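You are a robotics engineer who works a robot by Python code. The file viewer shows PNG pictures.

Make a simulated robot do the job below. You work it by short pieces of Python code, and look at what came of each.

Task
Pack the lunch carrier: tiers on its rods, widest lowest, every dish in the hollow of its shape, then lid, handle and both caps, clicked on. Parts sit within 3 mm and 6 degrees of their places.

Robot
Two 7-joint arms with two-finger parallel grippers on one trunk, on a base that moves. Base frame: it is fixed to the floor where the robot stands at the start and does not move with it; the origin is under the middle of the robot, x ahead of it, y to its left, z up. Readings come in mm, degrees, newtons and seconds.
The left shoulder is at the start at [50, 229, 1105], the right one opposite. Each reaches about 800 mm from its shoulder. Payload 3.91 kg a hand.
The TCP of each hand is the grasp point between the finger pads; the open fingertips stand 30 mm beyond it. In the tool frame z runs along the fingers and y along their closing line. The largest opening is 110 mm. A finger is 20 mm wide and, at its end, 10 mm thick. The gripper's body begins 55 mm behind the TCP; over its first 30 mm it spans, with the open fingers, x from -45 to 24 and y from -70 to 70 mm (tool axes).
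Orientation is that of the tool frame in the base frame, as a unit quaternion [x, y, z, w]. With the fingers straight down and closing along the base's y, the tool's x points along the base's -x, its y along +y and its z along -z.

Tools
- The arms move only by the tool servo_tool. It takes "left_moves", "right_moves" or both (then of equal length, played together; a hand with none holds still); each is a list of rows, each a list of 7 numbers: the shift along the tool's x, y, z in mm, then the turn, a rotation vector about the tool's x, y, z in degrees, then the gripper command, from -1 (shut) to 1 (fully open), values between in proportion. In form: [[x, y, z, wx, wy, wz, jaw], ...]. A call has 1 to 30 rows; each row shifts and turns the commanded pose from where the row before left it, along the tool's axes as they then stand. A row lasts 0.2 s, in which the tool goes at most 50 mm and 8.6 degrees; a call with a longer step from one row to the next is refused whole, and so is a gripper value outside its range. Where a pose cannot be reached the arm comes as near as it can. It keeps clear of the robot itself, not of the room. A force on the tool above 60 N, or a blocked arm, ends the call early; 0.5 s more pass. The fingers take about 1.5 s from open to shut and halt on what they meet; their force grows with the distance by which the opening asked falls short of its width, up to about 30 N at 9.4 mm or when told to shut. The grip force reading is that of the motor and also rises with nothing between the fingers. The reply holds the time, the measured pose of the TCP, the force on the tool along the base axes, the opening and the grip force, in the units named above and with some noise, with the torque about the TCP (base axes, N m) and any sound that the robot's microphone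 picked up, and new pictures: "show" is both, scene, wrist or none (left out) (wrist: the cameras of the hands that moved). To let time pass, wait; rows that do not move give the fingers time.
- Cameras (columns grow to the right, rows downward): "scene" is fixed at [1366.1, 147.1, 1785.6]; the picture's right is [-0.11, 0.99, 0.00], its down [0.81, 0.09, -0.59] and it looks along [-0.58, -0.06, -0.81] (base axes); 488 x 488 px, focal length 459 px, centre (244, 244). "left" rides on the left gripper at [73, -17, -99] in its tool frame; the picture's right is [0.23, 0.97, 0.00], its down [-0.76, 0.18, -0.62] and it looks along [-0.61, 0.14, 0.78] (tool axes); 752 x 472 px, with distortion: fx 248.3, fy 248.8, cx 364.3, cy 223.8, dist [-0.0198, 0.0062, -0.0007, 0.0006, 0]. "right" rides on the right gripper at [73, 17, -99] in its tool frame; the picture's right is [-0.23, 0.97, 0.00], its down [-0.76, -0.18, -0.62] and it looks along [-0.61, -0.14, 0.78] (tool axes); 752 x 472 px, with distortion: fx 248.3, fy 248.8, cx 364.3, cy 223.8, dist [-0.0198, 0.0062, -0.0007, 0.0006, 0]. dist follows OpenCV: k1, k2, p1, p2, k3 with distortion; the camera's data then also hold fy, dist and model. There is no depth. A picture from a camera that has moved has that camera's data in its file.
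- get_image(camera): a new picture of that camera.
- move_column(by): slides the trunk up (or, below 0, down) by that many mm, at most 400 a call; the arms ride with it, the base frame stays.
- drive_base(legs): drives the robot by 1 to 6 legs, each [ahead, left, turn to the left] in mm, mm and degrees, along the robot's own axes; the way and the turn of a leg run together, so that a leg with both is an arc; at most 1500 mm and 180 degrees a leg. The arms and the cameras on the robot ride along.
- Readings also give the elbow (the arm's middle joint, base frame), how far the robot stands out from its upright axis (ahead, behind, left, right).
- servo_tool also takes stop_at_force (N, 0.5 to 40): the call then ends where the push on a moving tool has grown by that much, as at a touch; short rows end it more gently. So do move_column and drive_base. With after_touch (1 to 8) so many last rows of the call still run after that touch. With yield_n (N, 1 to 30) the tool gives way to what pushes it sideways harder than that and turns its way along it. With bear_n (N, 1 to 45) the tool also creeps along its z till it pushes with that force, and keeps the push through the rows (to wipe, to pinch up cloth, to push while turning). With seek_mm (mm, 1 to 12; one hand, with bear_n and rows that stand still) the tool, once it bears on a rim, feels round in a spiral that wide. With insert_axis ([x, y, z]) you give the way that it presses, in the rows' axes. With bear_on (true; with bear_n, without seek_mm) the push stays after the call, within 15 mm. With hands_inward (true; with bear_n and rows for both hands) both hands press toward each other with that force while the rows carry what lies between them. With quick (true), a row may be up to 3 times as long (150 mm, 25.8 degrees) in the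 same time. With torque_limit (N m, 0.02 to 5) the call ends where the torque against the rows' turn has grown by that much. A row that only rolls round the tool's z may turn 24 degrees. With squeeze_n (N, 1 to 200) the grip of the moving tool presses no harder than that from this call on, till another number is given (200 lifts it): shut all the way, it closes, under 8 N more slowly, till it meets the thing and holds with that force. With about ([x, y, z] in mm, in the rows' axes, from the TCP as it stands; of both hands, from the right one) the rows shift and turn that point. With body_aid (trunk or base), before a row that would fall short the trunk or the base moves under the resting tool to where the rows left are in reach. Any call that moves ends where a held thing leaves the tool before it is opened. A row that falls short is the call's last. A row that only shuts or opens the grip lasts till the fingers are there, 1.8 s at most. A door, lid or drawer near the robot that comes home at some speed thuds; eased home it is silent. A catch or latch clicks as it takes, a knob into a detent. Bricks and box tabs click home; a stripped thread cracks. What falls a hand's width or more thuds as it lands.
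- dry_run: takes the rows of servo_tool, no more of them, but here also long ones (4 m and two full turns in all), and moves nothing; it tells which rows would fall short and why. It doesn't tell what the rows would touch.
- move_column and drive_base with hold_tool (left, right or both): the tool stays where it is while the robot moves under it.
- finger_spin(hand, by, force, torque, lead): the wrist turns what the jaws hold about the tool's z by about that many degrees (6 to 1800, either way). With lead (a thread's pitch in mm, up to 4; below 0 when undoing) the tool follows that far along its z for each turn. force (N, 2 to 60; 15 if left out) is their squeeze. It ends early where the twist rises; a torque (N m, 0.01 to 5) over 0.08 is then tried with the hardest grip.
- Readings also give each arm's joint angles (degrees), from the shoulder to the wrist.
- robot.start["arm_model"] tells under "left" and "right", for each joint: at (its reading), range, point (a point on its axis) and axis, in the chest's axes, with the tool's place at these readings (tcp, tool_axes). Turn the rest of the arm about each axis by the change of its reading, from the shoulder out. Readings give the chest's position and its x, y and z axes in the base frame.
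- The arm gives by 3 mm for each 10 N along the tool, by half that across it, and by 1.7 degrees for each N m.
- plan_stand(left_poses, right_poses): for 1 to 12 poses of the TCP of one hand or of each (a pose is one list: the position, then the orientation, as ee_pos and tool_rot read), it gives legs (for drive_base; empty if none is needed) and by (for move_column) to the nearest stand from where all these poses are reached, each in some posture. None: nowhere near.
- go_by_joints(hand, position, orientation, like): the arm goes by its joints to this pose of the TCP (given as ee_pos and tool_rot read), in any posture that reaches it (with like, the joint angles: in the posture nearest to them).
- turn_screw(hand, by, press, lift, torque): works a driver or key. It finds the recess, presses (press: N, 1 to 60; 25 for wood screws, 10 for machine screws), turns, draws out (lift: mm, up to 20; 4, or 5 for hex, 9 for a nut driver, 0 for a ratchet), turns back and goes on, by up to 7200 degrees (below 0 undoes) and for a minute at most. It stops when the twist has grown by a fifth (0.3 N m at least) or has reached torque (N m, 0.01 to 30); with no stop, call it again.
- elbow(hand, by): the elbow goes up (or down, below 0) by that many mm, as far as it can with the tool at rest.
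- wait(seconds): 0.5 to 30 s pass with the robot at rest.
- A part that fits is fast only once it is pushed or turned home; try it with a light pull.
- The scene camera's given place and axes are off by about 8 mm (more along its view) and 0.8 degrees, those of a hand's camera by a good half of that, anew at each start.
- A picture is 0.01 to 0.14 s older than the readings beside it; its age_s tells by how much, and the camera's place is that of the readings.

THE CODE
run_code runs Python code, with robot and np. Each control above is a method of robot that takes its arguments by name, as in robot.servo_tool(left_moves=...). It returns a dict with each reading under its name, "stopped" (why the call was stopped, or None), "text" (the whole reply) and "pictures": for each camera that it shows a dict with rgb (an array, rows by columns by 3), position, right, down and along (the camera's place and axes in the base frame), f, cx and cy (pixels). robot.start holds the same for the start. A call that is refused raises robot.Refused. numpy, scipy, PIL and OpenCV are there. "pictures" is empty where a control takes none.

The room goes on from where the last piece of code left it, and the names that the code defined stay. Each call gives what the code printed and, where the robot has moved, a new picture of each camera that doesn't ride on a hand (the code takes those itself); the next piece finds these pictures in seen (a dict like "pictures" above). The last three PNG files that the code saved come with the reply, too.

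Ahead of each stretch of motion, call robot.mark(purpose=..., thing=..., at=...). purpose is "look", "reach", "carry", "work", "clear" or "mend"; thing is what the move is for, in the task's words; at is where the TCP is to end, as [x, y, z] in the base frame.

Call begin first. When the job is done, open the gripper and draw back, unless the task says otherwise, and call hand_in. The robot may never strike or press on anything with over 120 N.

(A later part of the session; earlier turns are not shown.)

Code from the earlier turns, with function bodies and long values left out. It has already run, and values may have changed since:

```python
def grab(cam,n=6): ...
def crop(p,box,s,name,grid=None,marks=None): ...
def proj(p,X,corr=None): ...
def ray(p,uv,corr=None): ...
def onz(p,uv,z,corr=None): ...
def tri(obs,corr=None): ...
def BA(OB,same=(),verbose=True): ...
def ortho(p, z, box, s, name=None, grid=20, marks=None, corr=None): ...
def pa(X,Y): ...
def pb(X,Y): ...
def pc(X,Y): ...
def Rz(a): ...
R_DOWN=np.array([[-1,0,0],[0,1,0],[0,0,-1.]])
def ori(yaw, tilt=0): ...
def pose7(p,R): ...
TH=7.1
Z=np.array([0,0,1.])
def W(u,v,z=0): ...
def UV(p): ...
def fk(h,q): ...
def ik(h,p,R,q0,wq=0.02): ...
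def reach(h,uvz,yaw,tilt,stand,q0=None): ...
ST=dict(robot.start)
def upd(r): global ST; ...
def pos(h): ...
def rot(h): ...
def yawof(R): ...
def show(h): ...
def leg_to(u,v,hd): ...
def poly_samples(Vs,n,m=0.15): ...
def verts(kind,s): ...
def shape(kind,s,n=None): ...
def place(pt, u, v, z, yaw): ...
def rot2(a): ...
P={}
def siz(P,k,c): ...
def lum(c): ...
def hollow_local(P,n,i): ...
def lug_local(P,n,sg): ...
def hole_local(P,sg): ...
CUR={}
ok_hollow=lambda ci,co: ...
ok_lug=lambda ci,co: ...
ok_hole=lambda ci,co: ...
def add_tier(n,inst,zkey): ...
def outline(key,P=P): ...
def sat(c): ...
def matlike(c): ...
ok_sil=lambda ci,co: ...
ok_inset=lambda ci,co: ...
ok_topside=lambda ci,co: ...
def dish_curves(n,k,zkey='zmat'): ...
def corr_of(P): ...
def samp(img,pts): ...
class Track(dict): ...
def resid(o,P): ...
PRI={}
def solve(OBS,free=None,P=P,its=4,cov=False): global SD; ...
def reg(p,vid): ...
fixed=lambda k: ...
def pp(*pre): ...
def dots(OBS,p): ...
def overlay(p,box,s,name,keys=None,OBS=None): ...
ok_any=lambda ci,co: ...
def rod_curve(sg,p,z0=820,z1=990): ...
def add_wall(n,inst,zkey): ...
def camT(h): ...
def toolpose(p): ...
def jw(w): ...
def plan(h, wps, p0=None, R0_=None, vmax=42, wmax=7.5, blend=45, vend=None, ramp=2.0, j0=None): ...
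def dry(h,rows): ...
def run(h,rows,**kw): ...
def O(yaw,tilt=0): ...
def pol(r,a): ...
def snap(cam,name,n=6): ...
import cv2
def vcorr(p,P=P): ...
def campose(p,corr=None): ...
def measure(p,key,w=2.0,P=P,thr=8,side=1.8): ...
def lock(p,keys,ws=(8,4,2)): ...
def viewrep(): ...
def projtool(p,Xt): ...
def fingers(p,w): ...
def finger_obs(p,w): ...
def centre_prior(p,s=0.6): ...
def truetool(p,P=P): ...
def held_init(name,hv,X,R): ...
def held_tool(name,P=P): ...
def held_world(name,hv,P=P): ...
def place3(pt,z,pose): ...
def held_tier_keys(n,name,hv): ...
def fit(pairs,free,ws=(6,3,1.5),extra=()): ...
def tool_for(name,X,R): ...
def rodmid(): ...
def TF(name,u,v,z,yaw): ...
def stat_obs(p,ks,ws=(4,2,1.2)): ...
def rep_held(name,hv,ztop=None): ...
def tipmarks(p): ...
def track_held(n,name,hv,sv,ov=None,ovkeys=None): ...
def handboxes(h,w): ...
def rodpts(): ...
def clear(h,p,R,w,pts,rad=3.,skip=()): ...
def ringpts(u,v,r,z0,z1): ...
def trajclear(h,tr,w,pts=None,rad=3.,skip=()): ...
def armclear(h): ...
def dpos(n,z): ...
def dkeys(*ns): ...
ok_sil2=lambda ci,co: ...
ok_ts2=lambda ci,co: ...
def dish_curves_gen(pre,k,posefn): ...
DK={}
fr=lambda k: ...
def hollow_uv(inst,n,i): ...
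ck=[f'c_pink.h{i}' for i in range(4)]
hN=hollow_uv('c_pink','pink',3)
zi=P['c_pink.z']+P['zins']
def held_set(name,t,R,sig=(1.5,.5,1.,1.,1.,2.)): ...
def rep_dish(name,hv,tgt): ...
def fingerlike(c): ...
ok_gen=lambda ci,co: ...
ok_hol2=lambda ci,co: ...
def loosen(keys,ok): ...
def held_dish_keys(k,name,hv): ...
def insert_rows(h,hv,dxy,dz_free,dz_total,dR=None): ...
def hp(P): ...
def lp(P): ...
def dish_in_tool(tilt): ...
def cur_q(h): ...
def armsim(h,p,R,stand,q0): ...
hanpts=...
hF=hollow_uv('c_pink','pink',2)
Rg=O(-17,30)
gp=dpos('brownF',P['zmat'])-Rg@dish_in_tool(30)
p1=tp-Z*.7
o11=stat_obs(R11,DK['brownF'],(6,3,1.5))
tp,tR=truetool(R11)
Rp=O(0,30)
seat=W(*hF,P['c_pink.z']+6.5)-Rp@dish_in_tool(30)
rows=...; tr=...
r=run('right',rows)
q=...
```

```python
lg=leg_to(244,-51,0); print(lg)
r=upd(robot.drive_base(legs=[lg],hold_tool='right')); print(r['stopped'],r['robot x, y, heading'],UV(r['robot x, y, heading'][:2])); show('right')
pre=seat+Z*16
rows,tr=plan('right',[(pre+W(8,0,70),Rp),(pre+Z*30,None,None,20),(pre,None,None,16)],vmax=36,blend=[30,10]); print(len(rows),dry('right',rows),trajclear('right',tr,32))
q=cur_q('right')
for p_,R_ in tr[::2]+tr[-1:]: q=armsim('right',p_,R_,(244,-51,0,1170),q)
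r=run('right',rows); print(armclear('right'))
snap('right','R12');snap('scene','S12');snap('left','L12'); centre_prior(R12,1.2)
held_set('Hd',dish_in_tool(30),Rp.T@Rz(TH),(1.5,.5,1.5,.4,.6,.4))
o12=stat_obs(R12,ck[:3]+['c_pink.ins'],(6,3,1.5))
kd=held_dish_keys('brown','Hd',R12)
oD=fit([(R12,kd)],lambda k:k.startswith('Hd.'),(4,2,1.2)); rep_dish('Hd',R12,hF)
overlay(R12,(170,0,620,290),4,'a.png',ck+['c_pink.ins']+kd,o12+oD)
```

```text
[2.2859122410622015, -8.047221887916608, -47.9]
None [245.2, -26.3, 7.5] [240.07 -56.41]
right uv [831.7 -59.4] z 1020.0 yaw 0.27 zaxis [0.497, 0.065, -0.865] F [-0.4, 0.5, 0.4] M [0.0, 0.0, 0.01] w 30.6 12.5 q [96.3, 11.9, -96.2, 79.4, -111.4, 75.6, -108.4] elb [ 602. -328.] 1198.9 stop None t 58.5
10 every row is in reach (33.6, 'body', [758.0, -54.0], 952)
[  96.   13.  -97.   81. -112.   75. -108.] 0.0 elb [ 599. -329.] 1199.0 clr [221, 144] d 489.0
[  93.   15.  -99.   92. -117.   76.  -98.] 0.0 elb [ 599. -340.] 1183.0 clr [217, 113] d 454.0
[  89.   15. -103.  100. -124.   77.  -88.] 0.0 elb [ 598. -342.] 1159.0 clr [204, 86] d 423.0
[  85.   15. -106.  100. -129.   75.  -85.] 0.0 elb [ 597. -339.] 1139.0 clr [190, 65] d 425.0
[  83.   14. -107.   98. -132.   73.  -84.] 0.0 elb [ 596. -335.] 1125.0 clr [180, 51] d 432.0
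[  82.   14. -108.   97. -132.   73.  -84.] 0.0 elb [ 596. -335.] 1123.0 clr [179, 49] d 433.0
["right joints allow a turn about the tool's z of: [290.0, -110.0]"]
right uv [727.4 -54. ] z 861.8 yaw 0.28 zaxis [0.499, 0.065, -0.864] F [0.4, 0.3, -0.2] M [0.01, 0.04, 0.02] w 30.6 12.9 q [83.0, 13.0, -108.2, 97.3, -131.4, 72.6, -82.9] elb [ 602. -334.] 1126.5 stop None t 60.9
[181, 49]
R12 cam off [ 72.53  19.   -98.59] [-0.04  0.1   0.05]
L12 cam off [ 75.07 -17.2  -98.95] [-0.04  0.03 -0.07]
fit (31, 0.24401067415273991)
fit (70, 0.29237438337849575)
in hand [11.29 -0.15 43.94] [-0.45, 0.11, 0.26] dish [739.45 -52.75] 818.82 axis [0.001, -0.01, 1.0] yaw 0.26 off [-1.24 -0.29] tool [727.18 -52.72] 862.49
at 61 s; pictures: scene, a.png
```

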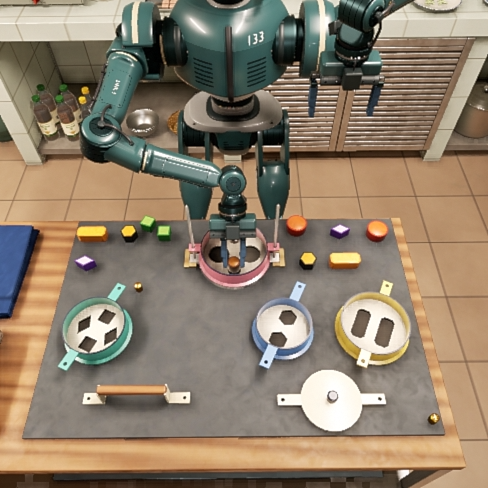

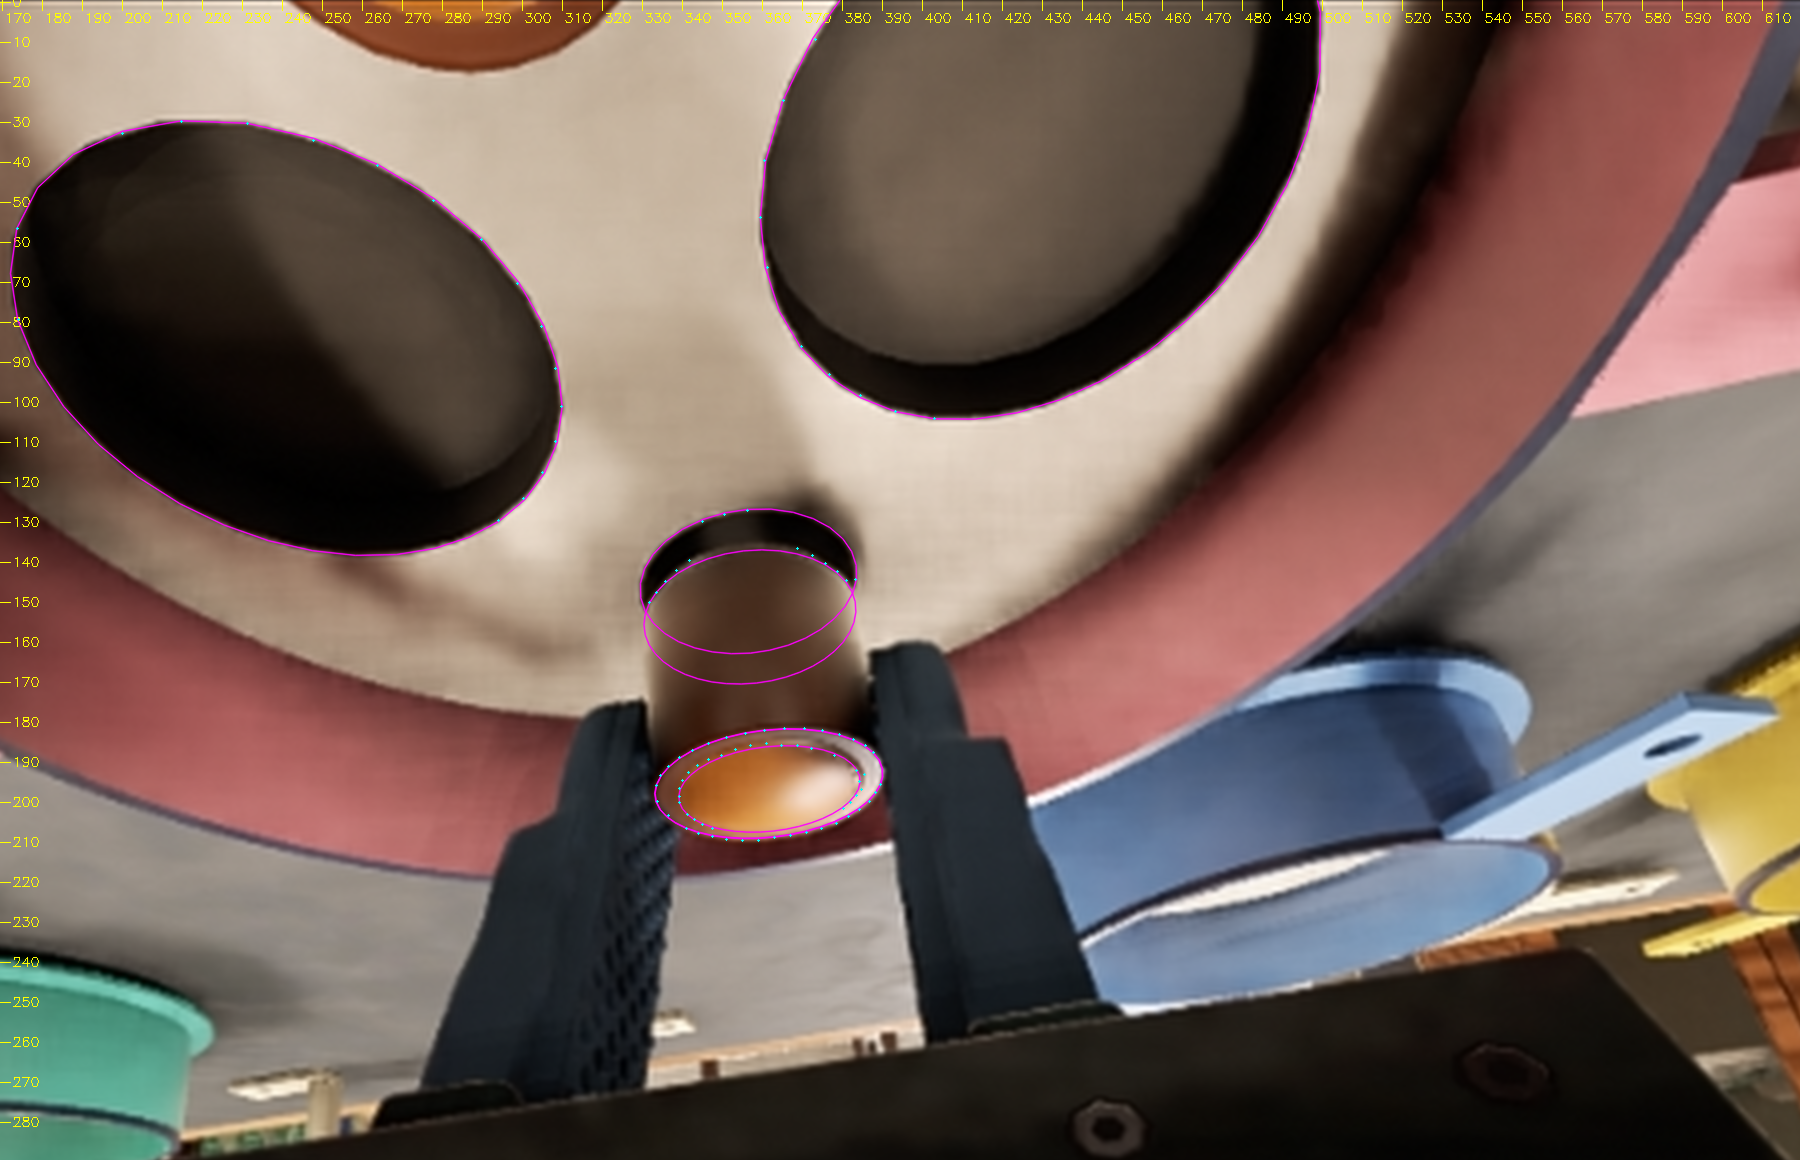

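```python
z0=pos('right')[2]
r=run('right',insert_rows('right',R12,(1.24,0.29),3,18.5),stop_at_force=4); print(pos('right')[2]-z0)
snap('right','R13'); centre_prior(R13,1.0); o9=stat_obs(R13,ck[:2]+['c_pink.ins'],(5,3,1.5)); rep_dish('Hd',R13,hF)
kd=held_dish_keys('brown','Hd',R13)
overlay(R13,(270,90,460,260),5,'a.png',ck+kd,o9)
# left arm: regular posture for the work ahead
mir=lambda q:np.array([q[0],q[1],-q[2],q[3],-q[4],q[5],-q[6]])
for sg in [(1,1,1,1,1,1,1),(1,1,-1,1,-1,1,-1),(1,1,1,1,1,1,-1),(1,1,-1,1,-1,-1,-1),(1,1,-1,1,1,1,1)]:
    q=np.array([90,30,-100,95,-95,75,-90.]); a=fk('right',q); b=fk('left',q*sg); print(sg,a[0].round(0),b[0].round(0),a[2][3].round(0),b[2][3].round(0),b[1].round(2).tolist())
print(a[1].round(2))
```

```text
["right joints allow a turn about the tool's z of: [280.0, -110.0]", "stopped in row 8 (right hand): the force on the tool changed by as much as was asked; the commanded pose now lies on the row's line, as far along as the tool got"]
right uv [729.6 -53.5] z 846.4 yaw 0.28 zaxis [0.499, 0.065, -0.864] F [0.1, -0.7, 0.8] M [0.0, 0.0, 0.03] w 30.6 12.8 q [81.4, 12.4, -109.3, 95.6, -132.9, 71.1, -82.6] elb [ 598. -334.] 1118.2 stop stopped in row 8 (right hand): the force on the tool changed by as much as was asked; the commanded pose now lies on the row's line, as far along as the tool got t 63.1
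-15.399999999999977
R13 cam off [ 74.1   18.36 -98.47] [0.04 0.11 0.03]
fit (23, 0.2658165301528062)
in hand [11.29 -0.15 43.94] [-0.45, 0.11, 0.26] dish [741.51 -52.91] 802.76 axis [0.002, -0.009, 1.0] yaw 0.25 off [ 0.82 -0.45] tool [729.25 -52.81] 846.44
(1, 1, 1, 1, 1, 1, 1) [ 490.  -98. -244.] [ 490.   98. -244.] [ 328. -367.   -3.] [328. 367.  -3.] [[-0.91, -0.4, 0.1], [-0.41, 0.91, -0.05], [-0.07, -0.09, -0.99]]
(1, 1, -1, 1, -1, 1, -1) [ 490.  -98. -244.] [ 156.  676. -244.] [ 328. -367.   -3.] [309. 401.  -3.] [[-0.81, -0.59, 0.01], [-0.58, 0.8, 0.11], [-0.07, 0.09, -0.99]]
(1, 1, 1, 1, 1, 1, -1) [ 490.  -98. -244.] [ 490.   98. -244.] [ 328. -367.   -3.] [328. 367.  -3.] [[0.91, 0.4, 0.1], [0.41, -0.91, -0.05], [0.07, 0.09, -0.99]]
(1, 1, -1, 1, -1, -1, -1) [ 490.  -98. -244.] [ 98. 712. 116.] [ 328. -367.   -3.] [309. 401.  -3.] [[-0.81, 0.51, -0.3], [-0.58, -0.75, 0.31], [-0.07, 0.42, 0.9]]
(1, 1, -1, 1, 1, 1, 1) [ 490.  -98. -244.] [125. 731. 116.] [ 328. -367.   -3.] [309. 401.  -3.] [[-0.82, 0.54, -0.16], [-0.56, -0.73, 0.4], [0.1, 0.42, 0.9]]
[[-0.91  0.4   0.1 ]
 [ 0.41  0.91  0.05]
 [-0.07  0.09 -0.99]]
at 63 s; pictures: scene, a.png
```

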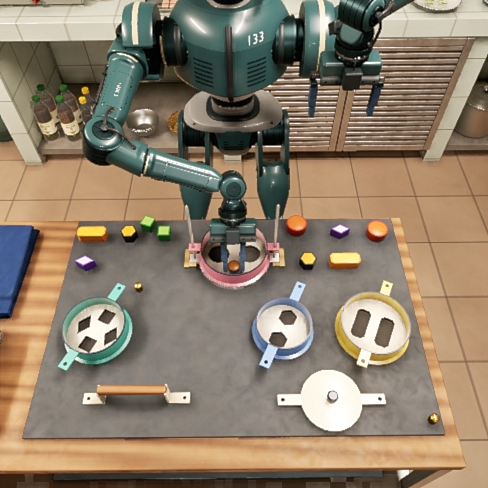

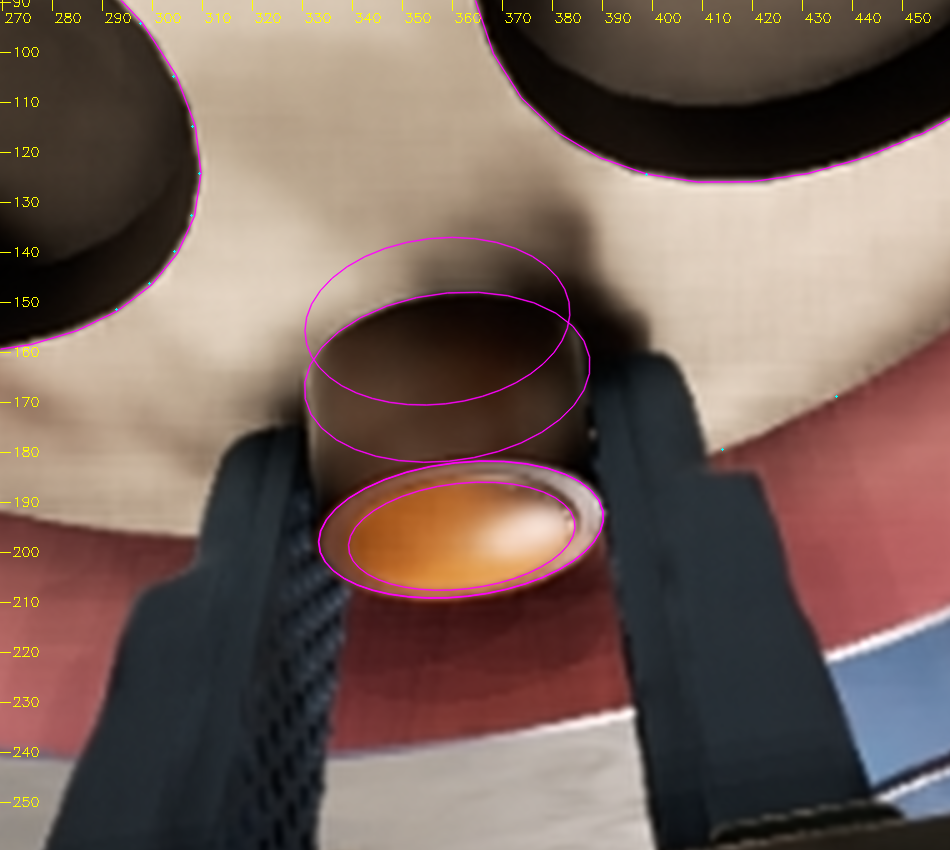

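```python
tp,tR=truetool(R13)
park=dpos('barR',905)
robot.mark(purpose='clear',thing='far small round (brown) dish',at=park.tolist())
p1=tp-Z*.5
r0=[[*map(float,tR.T@(p1-tp)),0,0,0,jw(43)],[0,0,0,0,0,0,jw(43)]]
rows,tr=plan('right',[(p1+W(-6,0,62),None,43,25),(W(612,-58,930),O(0,18),43),(W(590,-200,930),O(0,6),92),(park,O(0),92)],p1,tR,vmax=44,blend=[25,45,50],j0=jw(43))
print(len(rows),dry('right',r0+rows),trajclear('right',tr,92))
r=run('right',r0+rows); print(armclear('right'))
stand=lambda:(*UV(np.array(ST['chest position'])),np.degrees(np.arctan2(ST['chest axes'][0][1],ST['chest axes'][0][0]))-TH,ST['chest position'][2])
q0=cur_q('left'); tgt=W(585,150,1090)
q1=armsim('left',tgt,O(-40),stand(),np.array([110,35,-105,110,95,-85,20.]))
Rb=np.array(ST['chest axes']).T
for f in np.linspace(0,1,11):
    p_,R_,pts=fk('left',q0+(q1-q0)*f); p_=Rb@p_+ST['chest position']; print(UV(p_).round(0),p_[2].round(0),(Rb@R_)[:,2].round(2),end=' | ')
```

```text
16 every row is in reach (33.2, 'body', [701.0, -54.0], 912)
["right joints allow a turn about the tool's z of: [310.0, -20.0]"]
right uv [ 611.4 -436.5] z 904.3 yaw -0.1 zaxis [0.0, 0.0, -1.0] F [0.7, 0.4, 0.0] M [-0.02, 0.0, 0.03] w 92.6 0.1 q [86.3, 81.6, -100.6, 115.6, -96.7, 77.5, -144.6] elb [ 361. -590.] 1160.2 stop None t 67.6
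[392, 268]
[ 119.   57. -100.  126.  112.  -93.   28.] 0.0 elb [456. 421.] 1258.0 clr [387, 274] d 312.0
[590. 176.] 1206.0 [ 0.  0. -1.] | [581. 238.] 1210.0 [ 0.07 -0.04 -1.  ] | [568. 283.] 1199.0 [ 0.12 -0.11 -0.99] | [559. 306.] 1176.0 [ 0.15 -0.21 -0.97] | [559. 306.] 1150.0 [ 0.17 -0.31 -0.94] | [565. 287.] 1126.0 [ 0.15 -0.39 -0.91] | [575. 254.] 1109.0 [ 0.11 -0.43 -0.89] | [582. 215.] 1100.0 [ 0.05 -0.42 -0.91] | [585. 180.] 1095.0 [ 0.   -0.34 -0.94] | [585. 157.] 1091.0 [-0.02 -0.2  -0.98] | [585. 150.] 1090.0 [ 0.  0. -1.] |
at 68 s; pictures: scene
```

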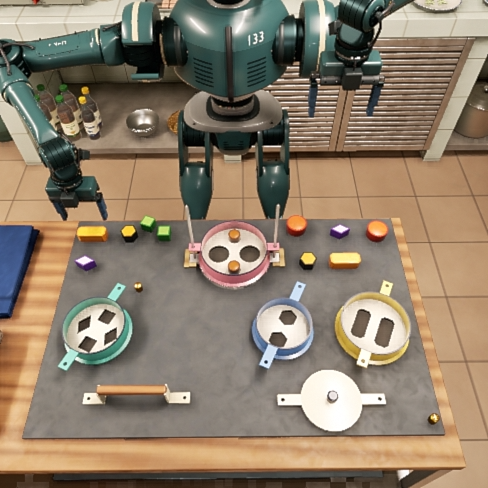

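```python
tgt=W(588,135,1020)
q1=armsim('left',tgt,O(-50),stand(),np.array([105,45,-110,115,100,-80,20.]))
robot.mark(purpose='reach',thing='first large round (red) dish',at=dpos('red1',832).tolist())
pq=pose7(tgt,O(-50))
r=upd(robot.go_by_joints(hand='left',position=pq[:3],orientation=pq[3:],like=q1.tolist())); show('left')
rows,tr=plan('left',[(dpos('red1',930),O(-55),72),(dpos('red1',876),None,72,28)],vmax=40,blend=30); print(len(rows),dry('left',rows),trajclear('left',tr,110))
r=run('left',rows); print(armclear('left'))
snap('left','L14');snap('scene','S14'); centre_prior(L14,1.0)
P['red.in']=0.88;PRI['red.in']=(0.88,.05)
loosen(DK['red1'],ok_gen)
o=fit([(L14,DK['red1'])],lambda k:k.startswith(('L14.d','red.in','red.s','red.H')),(5,3,1.5)); pp('red.'); tp,tR=truetool(L14);print(UV(tp),tp[2],yawof(tR))
overlay(L14,(0,0,752,320),2.5,'a.png',DK['red1']+ck+['c_pink.lug-1'],o)
```

```text
[ 113.   54. -107.  129.  101.  -84.   22.] 0.0 elb [476. 413.] 1240.0 clr [380, 207] d 299.0
left uv [587.6 134.3] z 1020.3 yaw -49.81 zaxis [0.005, 0.002, -1.0] F [0.2, 0.1, 0.9] M [0.01, 0.0, -0.02] w 110.0 0.1 q [112.5, 54.1, -106.3, 129.0, 101.3, -83.6, 22.2] elb [475. 411.] 1237.3 stop None t 72.4
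7 every row is in reach (63.5, 'back', [594.0, 117.0], 898)
["left joints allow a turn about the tool's z of: [190.0, -150.0]"]
left uv [593.  117.6] z 876.8 yaw -55.26 zaxis [-0.007, -0.001, -1.0] F [0.2, 0.0, 0.4] M [0.0, -0.02, -0.01] w 72.0 0.0 q [95.4, 46.7, -117.4, 124.1, 80.0, -68.5, 22.7] elb [517. 387.] 1179.9 stop None t 74.1
[345, 95]
L14 cam off [ 73.86 -17.75 -97.51] [-0.   -0.2   0.02]
fit (58, 0.15093933149620517)
{'red.s0': 53.65, 'red.h0': 55.13, 'red.H': 28.52, 'red.in': 0.88}
[593.51 118.93] 876.3956612974994 -55.26886664400382
at 74 s; pictures: scene, a.png
```

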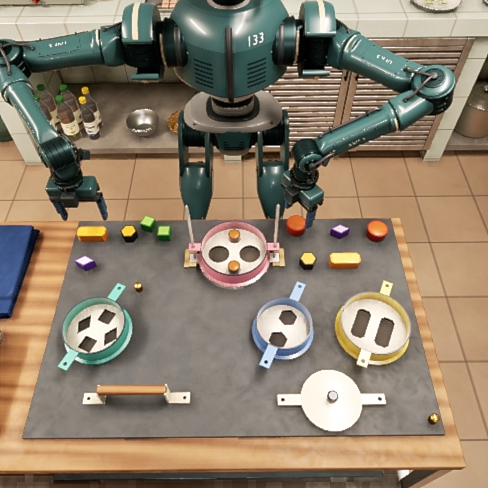

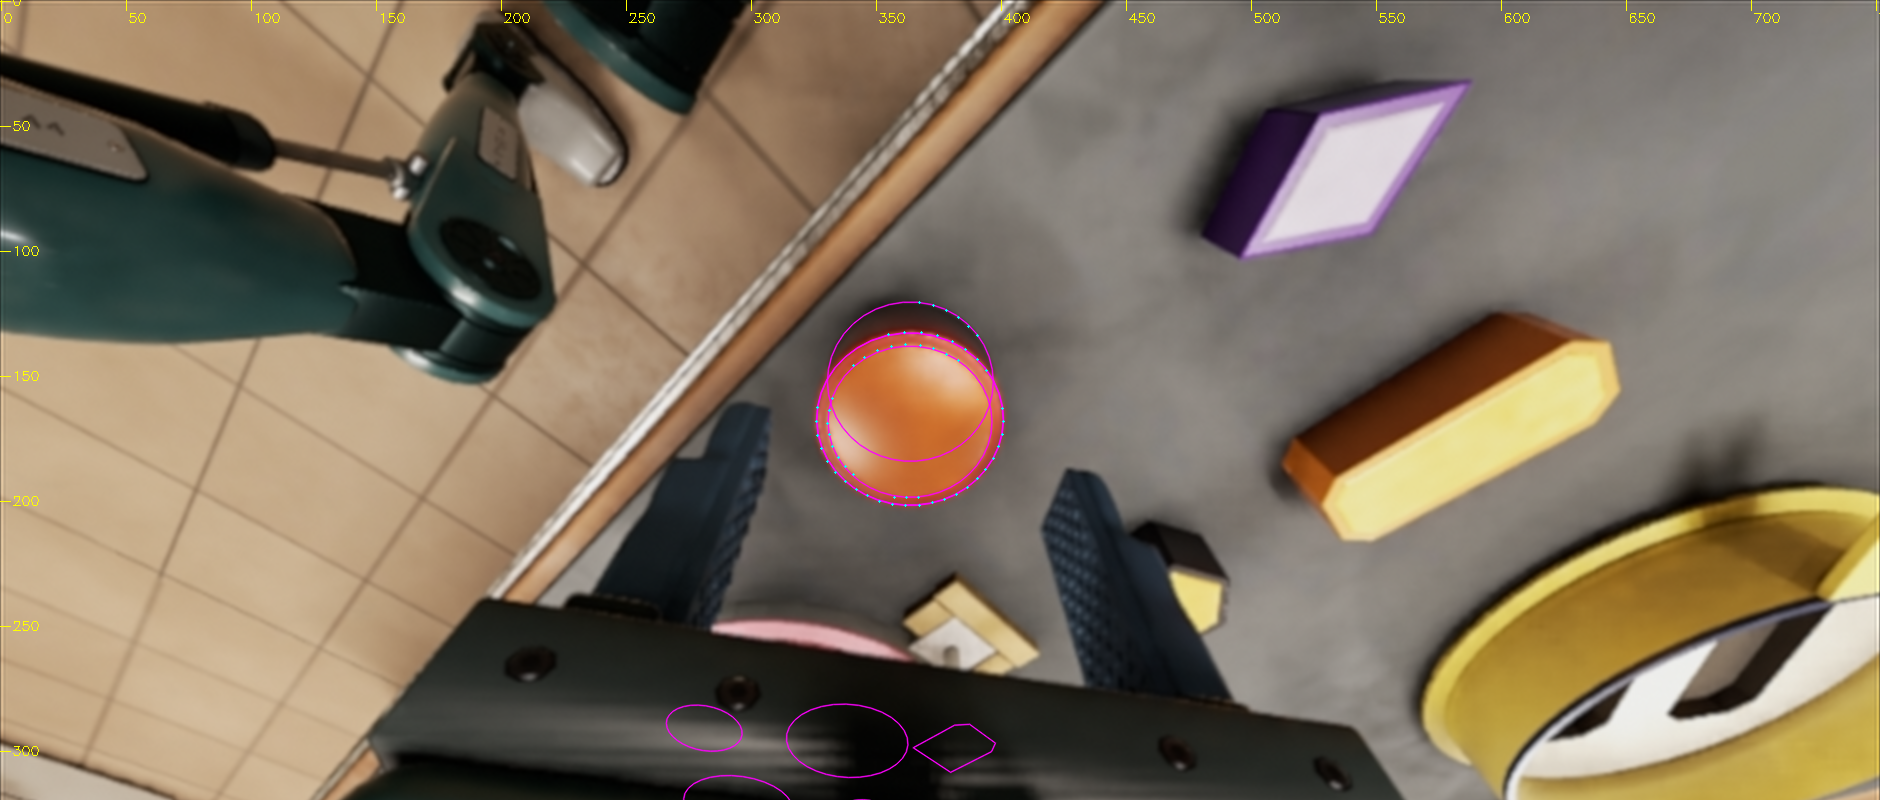

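```python
def pick(h,hv,gp,R,wopen,wmin,wmax,sq=15):
    tp,tR=truetool(hv)
    rows,tr=plan(h,[(gp+Z*22,R,wopen),(gp,R,wopen)],tp,tR,vmax=18,blend=8); c=trajclear(h,tr,wopen+6); print('pick clr',c); assert c[0]>6
    r=run(h,rows+[[0,0,0,0,0,0,-1]],squeeze_n=sq)
    assert not r['stopped'] and wmin<ST[h+'_grip_width']<wmax
def checkpath(h,rows,tr,w,minc=8):
    d=dry(h,rows[:30]); c=trajclear(h,tr,w); print(len(rows),d,c); assert 'every row' in d and c[0]>=minc
    q=cur_q(h); st=stand(); u0,v0,hd,zc=st; Rb=Rz(TH+hd); cc=W(u0,v0,zc); rp=rodpts(); worst=[999,999]
    for p_,R_ in tr:
        q,e=ik(h,Rb.T@(p_-cc),Rb.T@R_,q,0.01); pts=fk(h,q)[2]@Rb.T+cc
        for j,(a,b,r) in enumerate([(pts[1],pts[3],55),(pts[3],pts[5],38)]):
            t=np.clip((rp-a)@(b-a)/((b-a)@(b-a)),0,1); worst[j]=min(worst[j],round(np.linalg.norm(rp-a-t[:,None]*(b-a),axis=1).min()-r))
    print('arm clr',worst,q.round(0)); return worst
hR=hollow_uv('c_pink','pink',0); hL=hollow_uv('c_pink','pink',1)
Rr=O(-55); gp=dpos('red1',P['zmat']+43); seat=W(*hR,P['c_pink.z']+6.5+43)
others=np.vstack([ringpts(*hN,16,zi,zi+19),ringpts(*hF,16,zi,zi+19),ringpts(P['c_pink.u'],P['c_pink.v'],82.4,zi,zi+31.5)])
for yaw in (-55,-60,-65): print(yaw,[(clear('left',W(*h_,seat[2]),O(yaw),60,others,0),clear('left',W(*h_,seat[2]),O(yaw),60,rodpts())) for h_ in (hR,hL)])
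wps=[(gp+Z*72,None,None,28),(W(596,-15,908),O(-58)),(W(*hR,906),O(-60),None,28),(seat+Z*16,None,None,18)]
rows,tr=plan('left',wps,gp,Rr,vmax=36,blend=[25,45,14],j0=-1); print(trajclear('left',tr,54))
q=cur_q('left')
for p_,R_ in tr[::3]+[(seat,O(-60)),(W(*hL,seat[2]),O(-60))]: q=armsim('left',p_,R_,stand(),q)
```

```text
-55 [((1.6, 'f-'), (13.3, 'back')), ((1.5, 'f+'), (15.2, 'wrist'))]
-60 [((2.7, 'f-'), (10.9, 'back')), ((2.6, 'f+'), (18.0, 'wrist'))]
-65 [((4.1, 'f+'), (10.1, 'back')), ((4.1, 'f-'), (13.9, 'brk'))]
(10.9, 'back', [691.0, -92.0], 877)
[  91.   45. -120.  121.   74.  -65.   24.] 0.0 elb [525. 378.] 1160.0 clr [333, 82] d 335.0
[  98.   44. -114.  125.   84.  -71.   25.] 0.0 elb [528. 373.] 1192.0 clr [339, 102] d 318.0
[  96.   24. -109.  115.   88.  -72.   32.] 0.0 elb [584. 280.] 1189.0 clr [258, 101] d 363.0
[  93.   12. -106.   95.   92.  -74.   23.] 0.0 elb [600. 218.] 1178.0 clr [203, 93] d 440.0
[  89.    5. -107.   82.   91.  -73.   16.] 0.0 elb [604. 182.] 1155.0 clr [163, 52] d 487.0
[  86.    4. -109.   79.   89.  -70.   16.] 0.0 elb [602. 177.] 1137.0 clr [148, 33] d 495.0
[  88.   18. -111.   91.   87.  -68.   14.] 0.0 elb [594. 249.] 1147.0 clr [208, 17] d 458.0
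at 74 s; pictures: none, as the robot has not moved
```

```python
pick('left',L14,gp,Rr,66,48,56)
robot.mark(purpose='carry',thing='first large round (red) dish',at=seat.tolist())
rows,tr=plan('left',wps,gp,Rr,vmax=36,blend=[25,45,14]); checkpath('left',rows,tr,54)
r=run('left',rows); print(armclear('left'))
def align(h,name,kind,statkeys,tgt,t0,R0h,sig=(1.5,.5,1.,.3,.3,.3),box=(150,20,600,290),s=4):
    hv=snap(h,name); centre_prior(hv,1.2)
    held_set('Hd',t0,R0h,sig)
    o=stat_obs(hv,statkeys,(6,3,1.5)); print({k[-2:]:round(v,2) for k,v in SD.items()})
    kd=held_dish_keys(kind,'Hd',hv)
    oD=fit([(hv,kd)],lambda k:k.startswith('Hd.'),(4,2,1.2)); rep_dish('Hd',hv,tgt)
    overlay(hv,box,s,'a.png',statkeys+kd,o+oD); return hv
loosen(['c_pink.rim'],lambda ci,co:(lum(ci)>110)&(sat(ci)<0.3)&(np.abs(ci-co).max(1)>25)&(~fingerlike(co)))
hv=align('left','L15','red',ck[:2]+['c_pink.ins','c_pink.rim'],hR,[0,0,43],R_DOWN.T)
```

```text
pick clr (63.5, 'back', [594.0, 117.0], 846)
["left joints allow a turn about the tool's z of: [200.0, -150.0]"]
left uv [593.3 115.2] z 831.8 yaw -54.9 zaxis [0.003, -0.003, -1.0] F [0.8, -0.1, 0.5] M [0.0, -0.03, -0.01] w 53.0 13.6 q [89.3, 44.2, -119.4, 120.5, 73.2, -64.7, 25.2] elb [526. 376.] 1152.7 stop None t 76.4
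15 every row is in reach (10.9, 'back', [691.0, -92.0], 877)
arm clr [155, 41] [  87.    5. -108.   81.   90.  -72.   16.]
["left joints allow a turn about the tool's z of: [180.0, -150.0]"]
left uv [690.7 -94.2] z 860.1 yaw -59.92 zaxis [-0.002, 0.001, -1.0] F [1.0, 0.9, -0.8] M [0.02, 0.03, 0.01] w 53.0 13.8 q [87.4, 4.0, -109.2, 80.2, 90.7, -70.4, 16.3] elb [605. 177.] 1153.7 stop None t 79.9
[156, 40]
L15 cam off [ 73.96 -18.93 -97.45] [-0.09 -0.21 -0.07]
fit (41, 0.26854695809039775)
{'d0': np.float64(0.15), 'd1': np.float64(0.16), 'd2': np.float64(0.15), 'd3': np.float64(0.05), 'd4': np.float64(0.05), 'd5': np.float64(0.05)}
fit (77, 0.267386146716334)
in hand [ 0.77  0.33 43.16] [-0.1, -0.86, 0.0] dish [691.71 -91.85] 816.73 axis [-0.012, 0.012, 1.0] yaw -59.88 off [1.15 0.34] tool [691.74 -92.64] 859.89
at 80 s; pictures: scene, a.png
```

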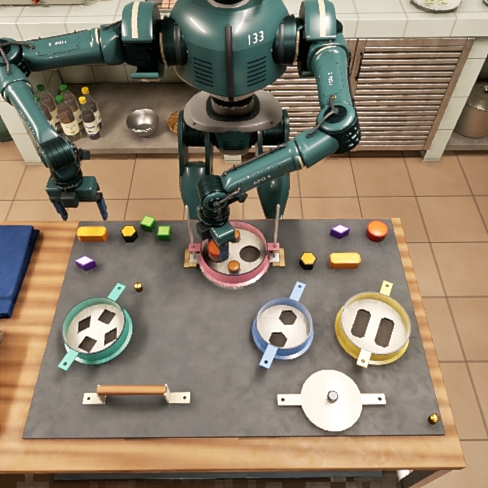

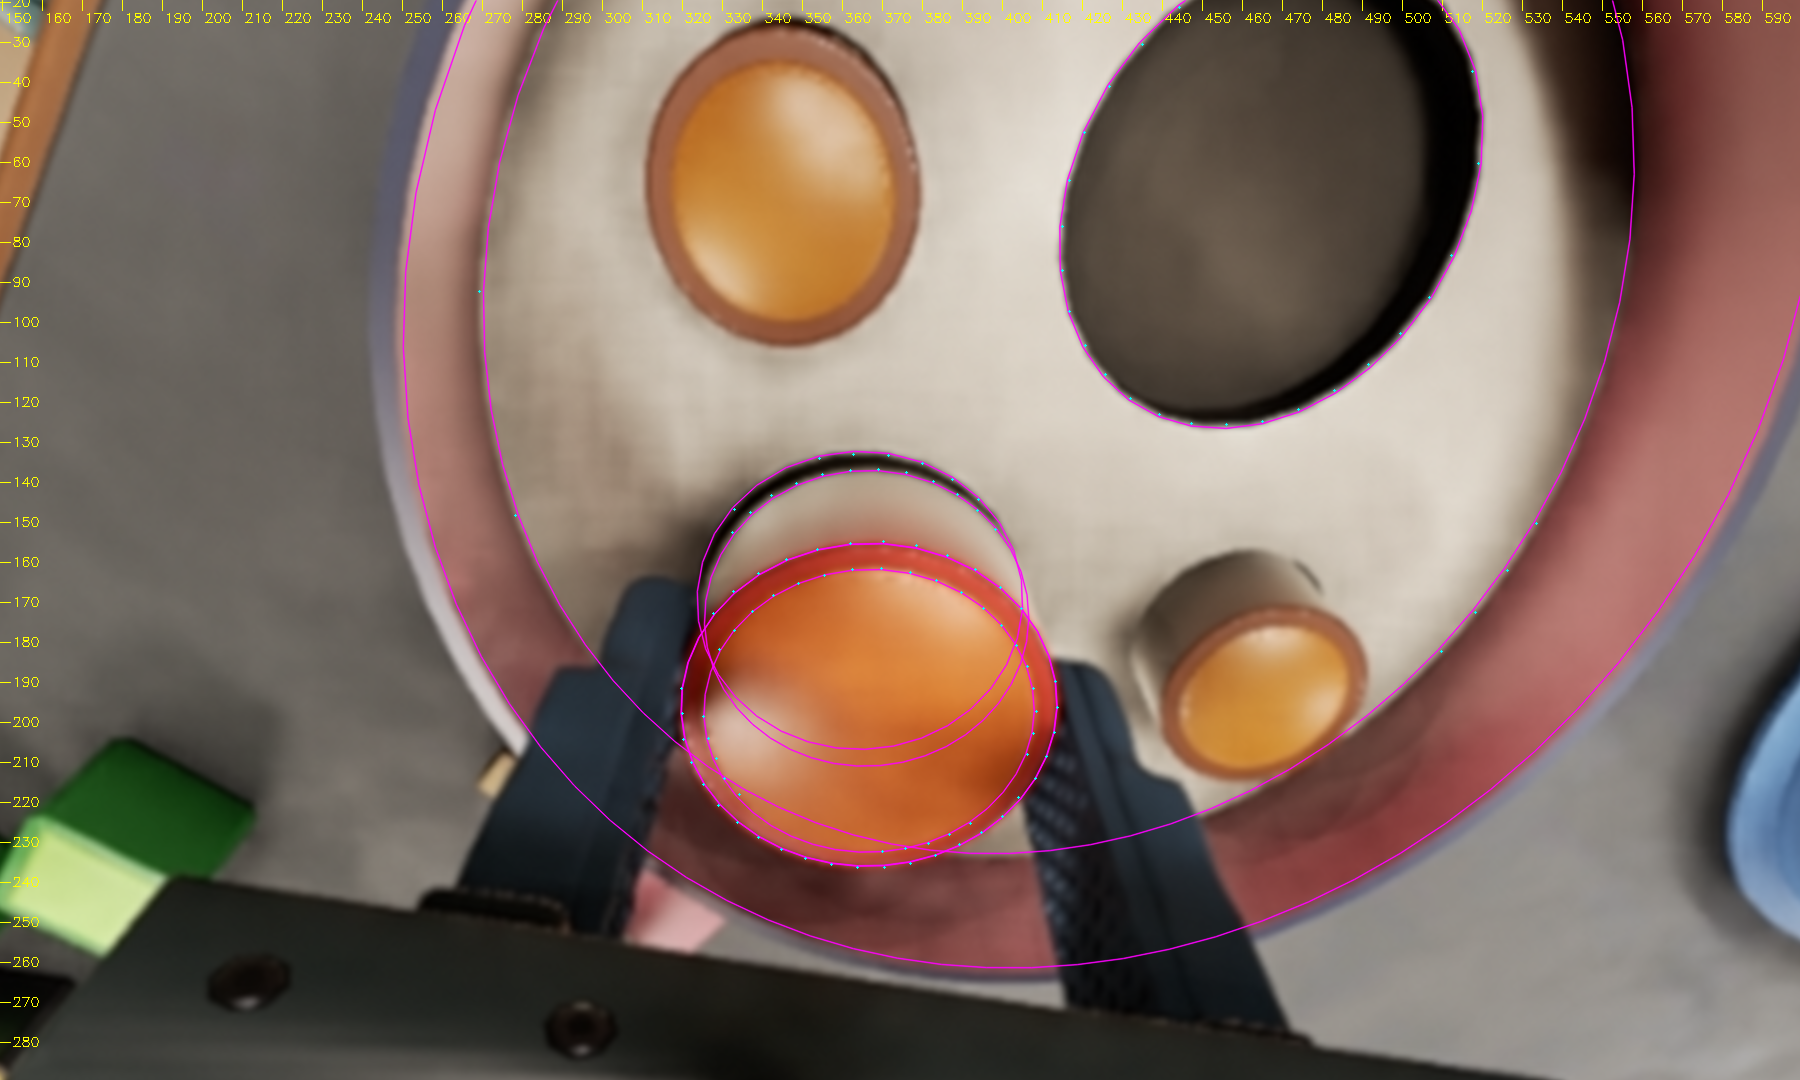

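```python
def insert(h,hv,tgt,zfloor,yaw_err=0.,free=2.,stop=4):
    X,R=held_world('Hd',hv); mid=X+R[:,2]*10; d=tgt-UV(mid); z0=pos(h)[2]; tot=X[2]-zfloor+1.5; print('corr',d,'down',tot)
    r=run(h,insert_rows(h,hv,d,free,tot,Rz(-yaw_err) if yaw_err else None),stop_at_force=stop); dz=z0-pos(h)[2]; print('went',round(dz,1),'left to floor',round(X[2]-dz-zfloor,1))
    return X[2]-dz-zfloor
zf=P['c_pink.z']+6.5
left=insert('left',hv,hR,zf)
snap('left','L16'); crop(L16,(250,60,520,290),4,'a.png',10)
```

```text
corr [-1.05 -0.47] down 16.5996014891997
["left joints allow a turn about the tool's z of: [180.0, -150.0]", "stopped in row 8 (left hand): the force on the tool changed by as much as was asked; the commanded pose now lies on the row's line, as far along as the tool got"]
left uv [689.3 -93.7] z 844.3 yaw -59.92 zaxis [-0.002, 0.001, -1.0] F [0.3, 0.6, 1.2] M [-0.03, 0.01, 0.06] w 53.0 13.5 q [85.8, 3.6, -109.8, 79.4, 89.4, -69.4, 16.4] elb [607. 175.] 1141.1 stop stopped in row 8 (left hand): the force on the tool changed by as much as was asked; the commanded pose now lies on the row's line, as far along as the tool got t 82.2
went 15.8 left to floor -0.7
L16 cam off [  73.5   -18.16 -100.05] [-0.06 -0.15 -0.12]
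at 82 s; pictures: scene, a.png
```

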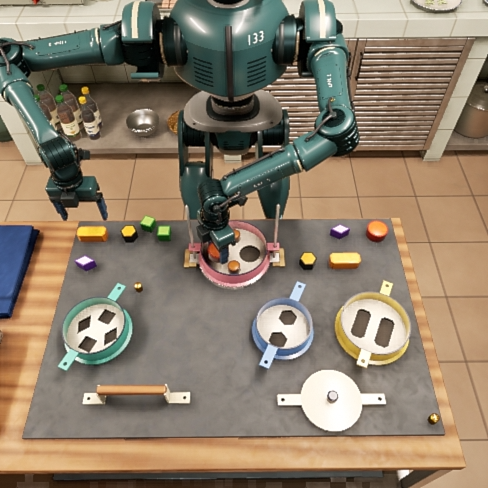

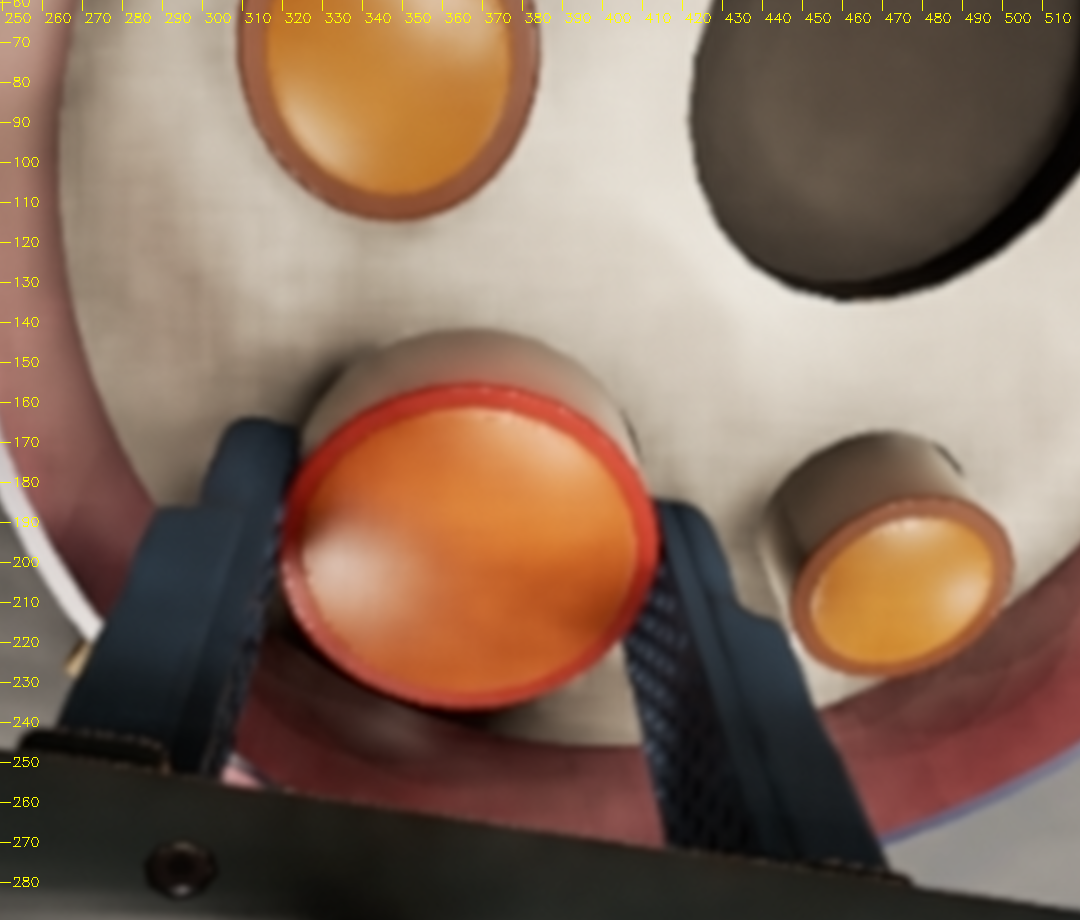

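```python
def release(h,w,thing,at,dz=0.5):
    robot.mark(purpose='clear',thing=thing,at=list(map(float,at)))
    R=rot(h); return run(h,[[*map(float,R.T@(-Z*dz)),0,0,0,jw(w)],[0,0,0,0,0,0,jw(w)]])
def look_dish(h,name,dn,extra=()):
    hv=snap(h,name); centre_prior(hv,1.0); loosen(DK[dn],ok_gen)
    o=stat_obs(hv,DK[dn]+list(extra),(5,3,1.5)); tp,tR=truetool(hv); print('tool',UV(tp),tp[2].round(2),round(yawof(tR),2)); return hv,o
p1=seat
release('left',59.5,'first large round (red) dish',p1+Z*60)
Rr=O(-60); gp=dpos('red2',P['zmat']+43)
rows,tr=plan('left',[(p1+Z*55,None,59.5,25),(W(594,-10,902),None,72),(W(590,150,902),None,72),(gp+Z*62+W(-3,-12),Rr,72),(gp+Z*44,None,72,22)],p1,Rr,vmax=44,blend=[22,45,45,12])
checkpath('left',rows,tr,72)
robot.mark(purpose='reach',thing='second large round (red) dish',at=gp.tolist())
r=run('left',rows)
hv,o=look_dish('left','L17','red2'); overlay(hv,(0,0,752,320),2,'b.png',DK['red2'],o)
seat=W(*hL,zf+43)
wps=[(gp+Z*68+W(-3,-8),None,None,28),(W(594,120,908),None),(W(596,-30,908),None),(W(672,-38,908),None,None,30),(W(*hL,900),O(-60),None,24),(seat+Z*16,None,None,18)]
rows,tr=plan('left',wps,gp,Rr,vmax=40,blend=[25,45,35,25,12],j0=-1); print(trajclear('left',tr,54))
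```

```text
["left joints allow a turn about the tool's z of: [180.0, -150.0]"]
left uv [689.  -94.1] z 845.0 yaw -59.92 zaxis [-0.002, 0.001, -1.0] F [0.3, -0.1, -0.3] M [-0.04, 0.01, -0.02] w 59.2 0.1 q [85.7, 3.6, -109.8, 79.3, 89.3, -69.4, 16.4] elb [601. 176.] 1138.2 stop None t 83.0
16 every row is in reach (10.9, 'back', [691.0, -92.0], 850)
arm clr [152, 36] [ 101.   78. -122.  112.   84.  -69.  -26.]
["left joints allow a turn about the tool's z of: [140.0, -190.0]"]
left uv [613.1 329. ] z 876.1 yaw -59.92 zaxis [0.0, 0.0, -1.0] F [0.2, 0.3, 0.9] M [-0.03, 0.0, 0.03] w 72.3 0.1 q [99.7, 78.2, -121.3, 112.5, 83.1, -69.3, -25.2] elb [375. 472.] 1175.8 stop None t 86.6
L17 cam off [ 74.89 -17.5  -99.3 ] [-0.11  0.19  0.12]
fit (42, 1.0553917735975644)
tool [613.3  329.19] 872.8 -60.04
(18.0, 'wrist', [691.0, -12.0], 878)
at 87 s; pictures: scene, b.png
```

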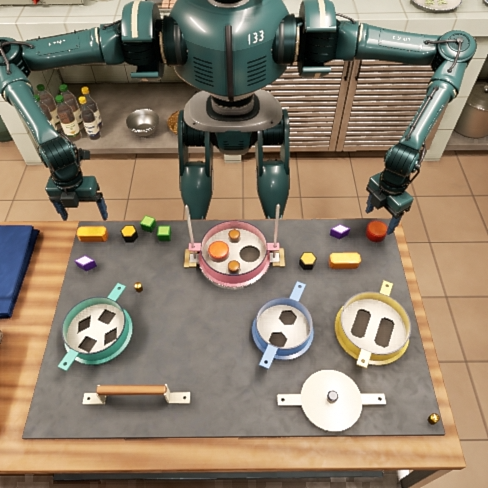

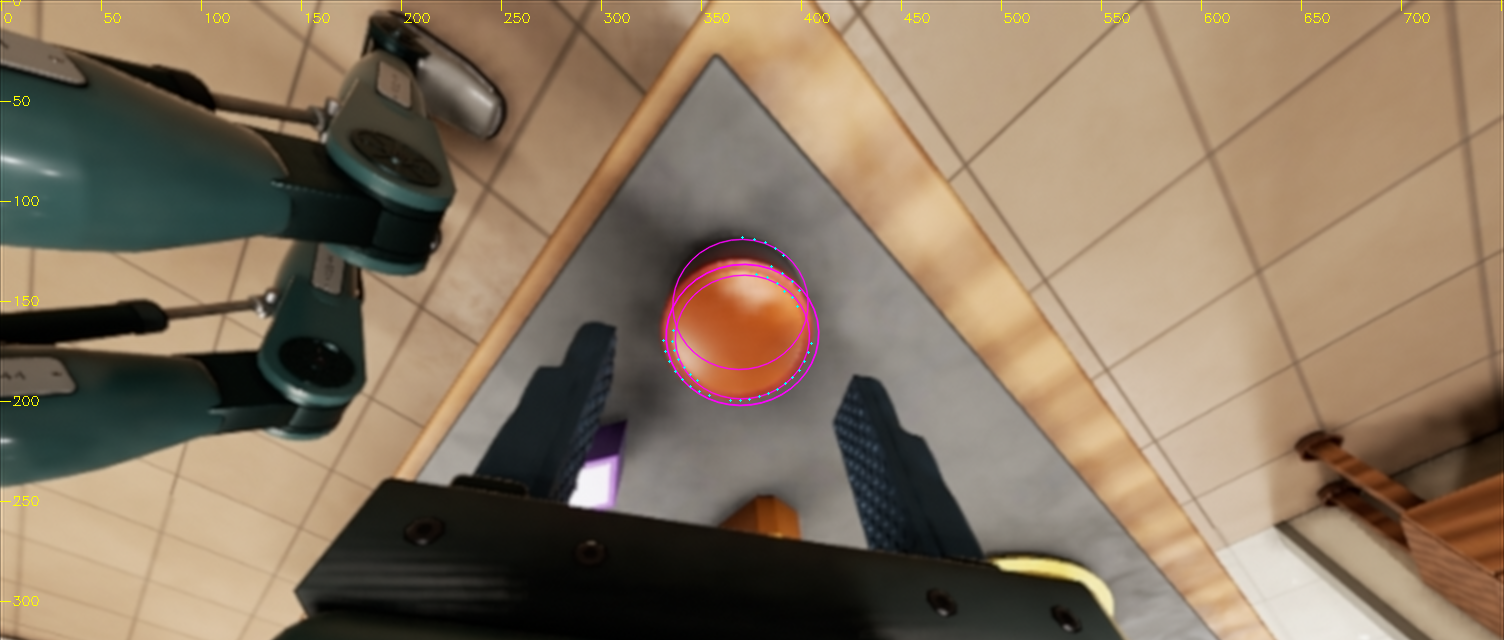

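```python
def gradimg(p):
    if '_g' not in p:
        a=cv2.GaussianBlur(np.asarray(p['rgb'],np.float32),(0,0),0.8); p['_g']=(cv2.Sobel(a,cv2.CV_32F,1,0)/8,cv2.Sobel(a,cv2.CV_32F,0,1)/8)
    return p['_g']
def coarse(p,keys,rng=5,st=0.5,zs=(0,)):
    # best shift of the model (base frame)
    t,R=campose(p); Xs=[];Ts=[]
    for k in keys:
        c=CUR[k]; X,T=c[0](P); m=np.ones(len(X),bool)
        if len(c)>2 and c[2]:
            N=np.c_[T[:,1],-T[:,0],0*T[:,0]]; m=((N*(t-X)).sum(1)*c[2]>0)
        Y=(X-t)@R; m&=(Y[:,2]>20)&(np.hypot(Y[:,0],Y[:,1])<1.9*Y[:,2]); Xs.append(X[m]);Ts.append(T[m])
    X=np.concatenate(Xs);T=np.concatenate(Ts); corr=vcorr(p); a=proj(p,X,corr); tt=proj(p,X+T*.1,corr)-a; n=np.c_[tt[:,1],-tt[:,0]]; n/=np.linalg.norm(n,axis=1,keepdims=True)
    gx,gy=gradimg(p); D=np.array([(x,y,z) for x in np.arange(-rng,rng+.01,st) for y in np.arange(-rng,rng+.01,st) for z in zs])
    uv=proj(p,X[None]+D[:,None],corr); g=np.linalg.norm(samp(gx,uv)*n[None,:,0:1]+samp(gy,uv)*n[None,:,1:2],axis=2)
    H,Wd=p['rgb'].shape[:2]; ins=(a[:,0]>8)&(a[:,0]<Wd-9)&(a[:,1]>8)&(a[:,1]<H-9)
    sc=np.sqrt(np.minimum(g[:,ins],60)).mean(1); return D[sc.argmax()]
def lockview(hv,keys,ws=(2,1.2),rng=5):
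    m=centre_prior(hv,1.0)
    for i in range(6): P[f"{hv['vid']}.d{i}"]=m[i] if i<3 else 0.
    d=coarse(hv,keys,rng,zs=(-1,0,1)); Rc=np.array([hv['right'],hv['down'],hv['along']]).T; dd=-Rc.T@d
    for i in range(3): P[f"{hv['vid']}.d{i}"]+=dd[i]
    o=stat_obs(hv,keys,ws); tp,tR=truetool(hv); print('coarse',d,'tool',UV(tp),tp[2].round(2),round(yawof(tR),2),'sd',[round(SD[f"{hv['vid']}.d{i}"],2) for i in range(3)]); return o
def look_dish(h,name,dn,extra=()):
    hv=snap(h,name); loosen(DK[dn],ok_gen); return hv,lockview(hv,DK[dn]+list(extra))
o=lockview(L17,DK['red2']); overlay(L17,(290,90,460,230),6,'b.png',DK['red2'],o)
```

```text
fit (66, 0.17949483531616384)
coarse [-2.  -0.5  1. ] tool [614.39 330.23] 876.39 -60.04 sd [np.float64(0.17), np.float64(0.17), np.float64(0.23)]
at 87 s; pictures: b.png
```

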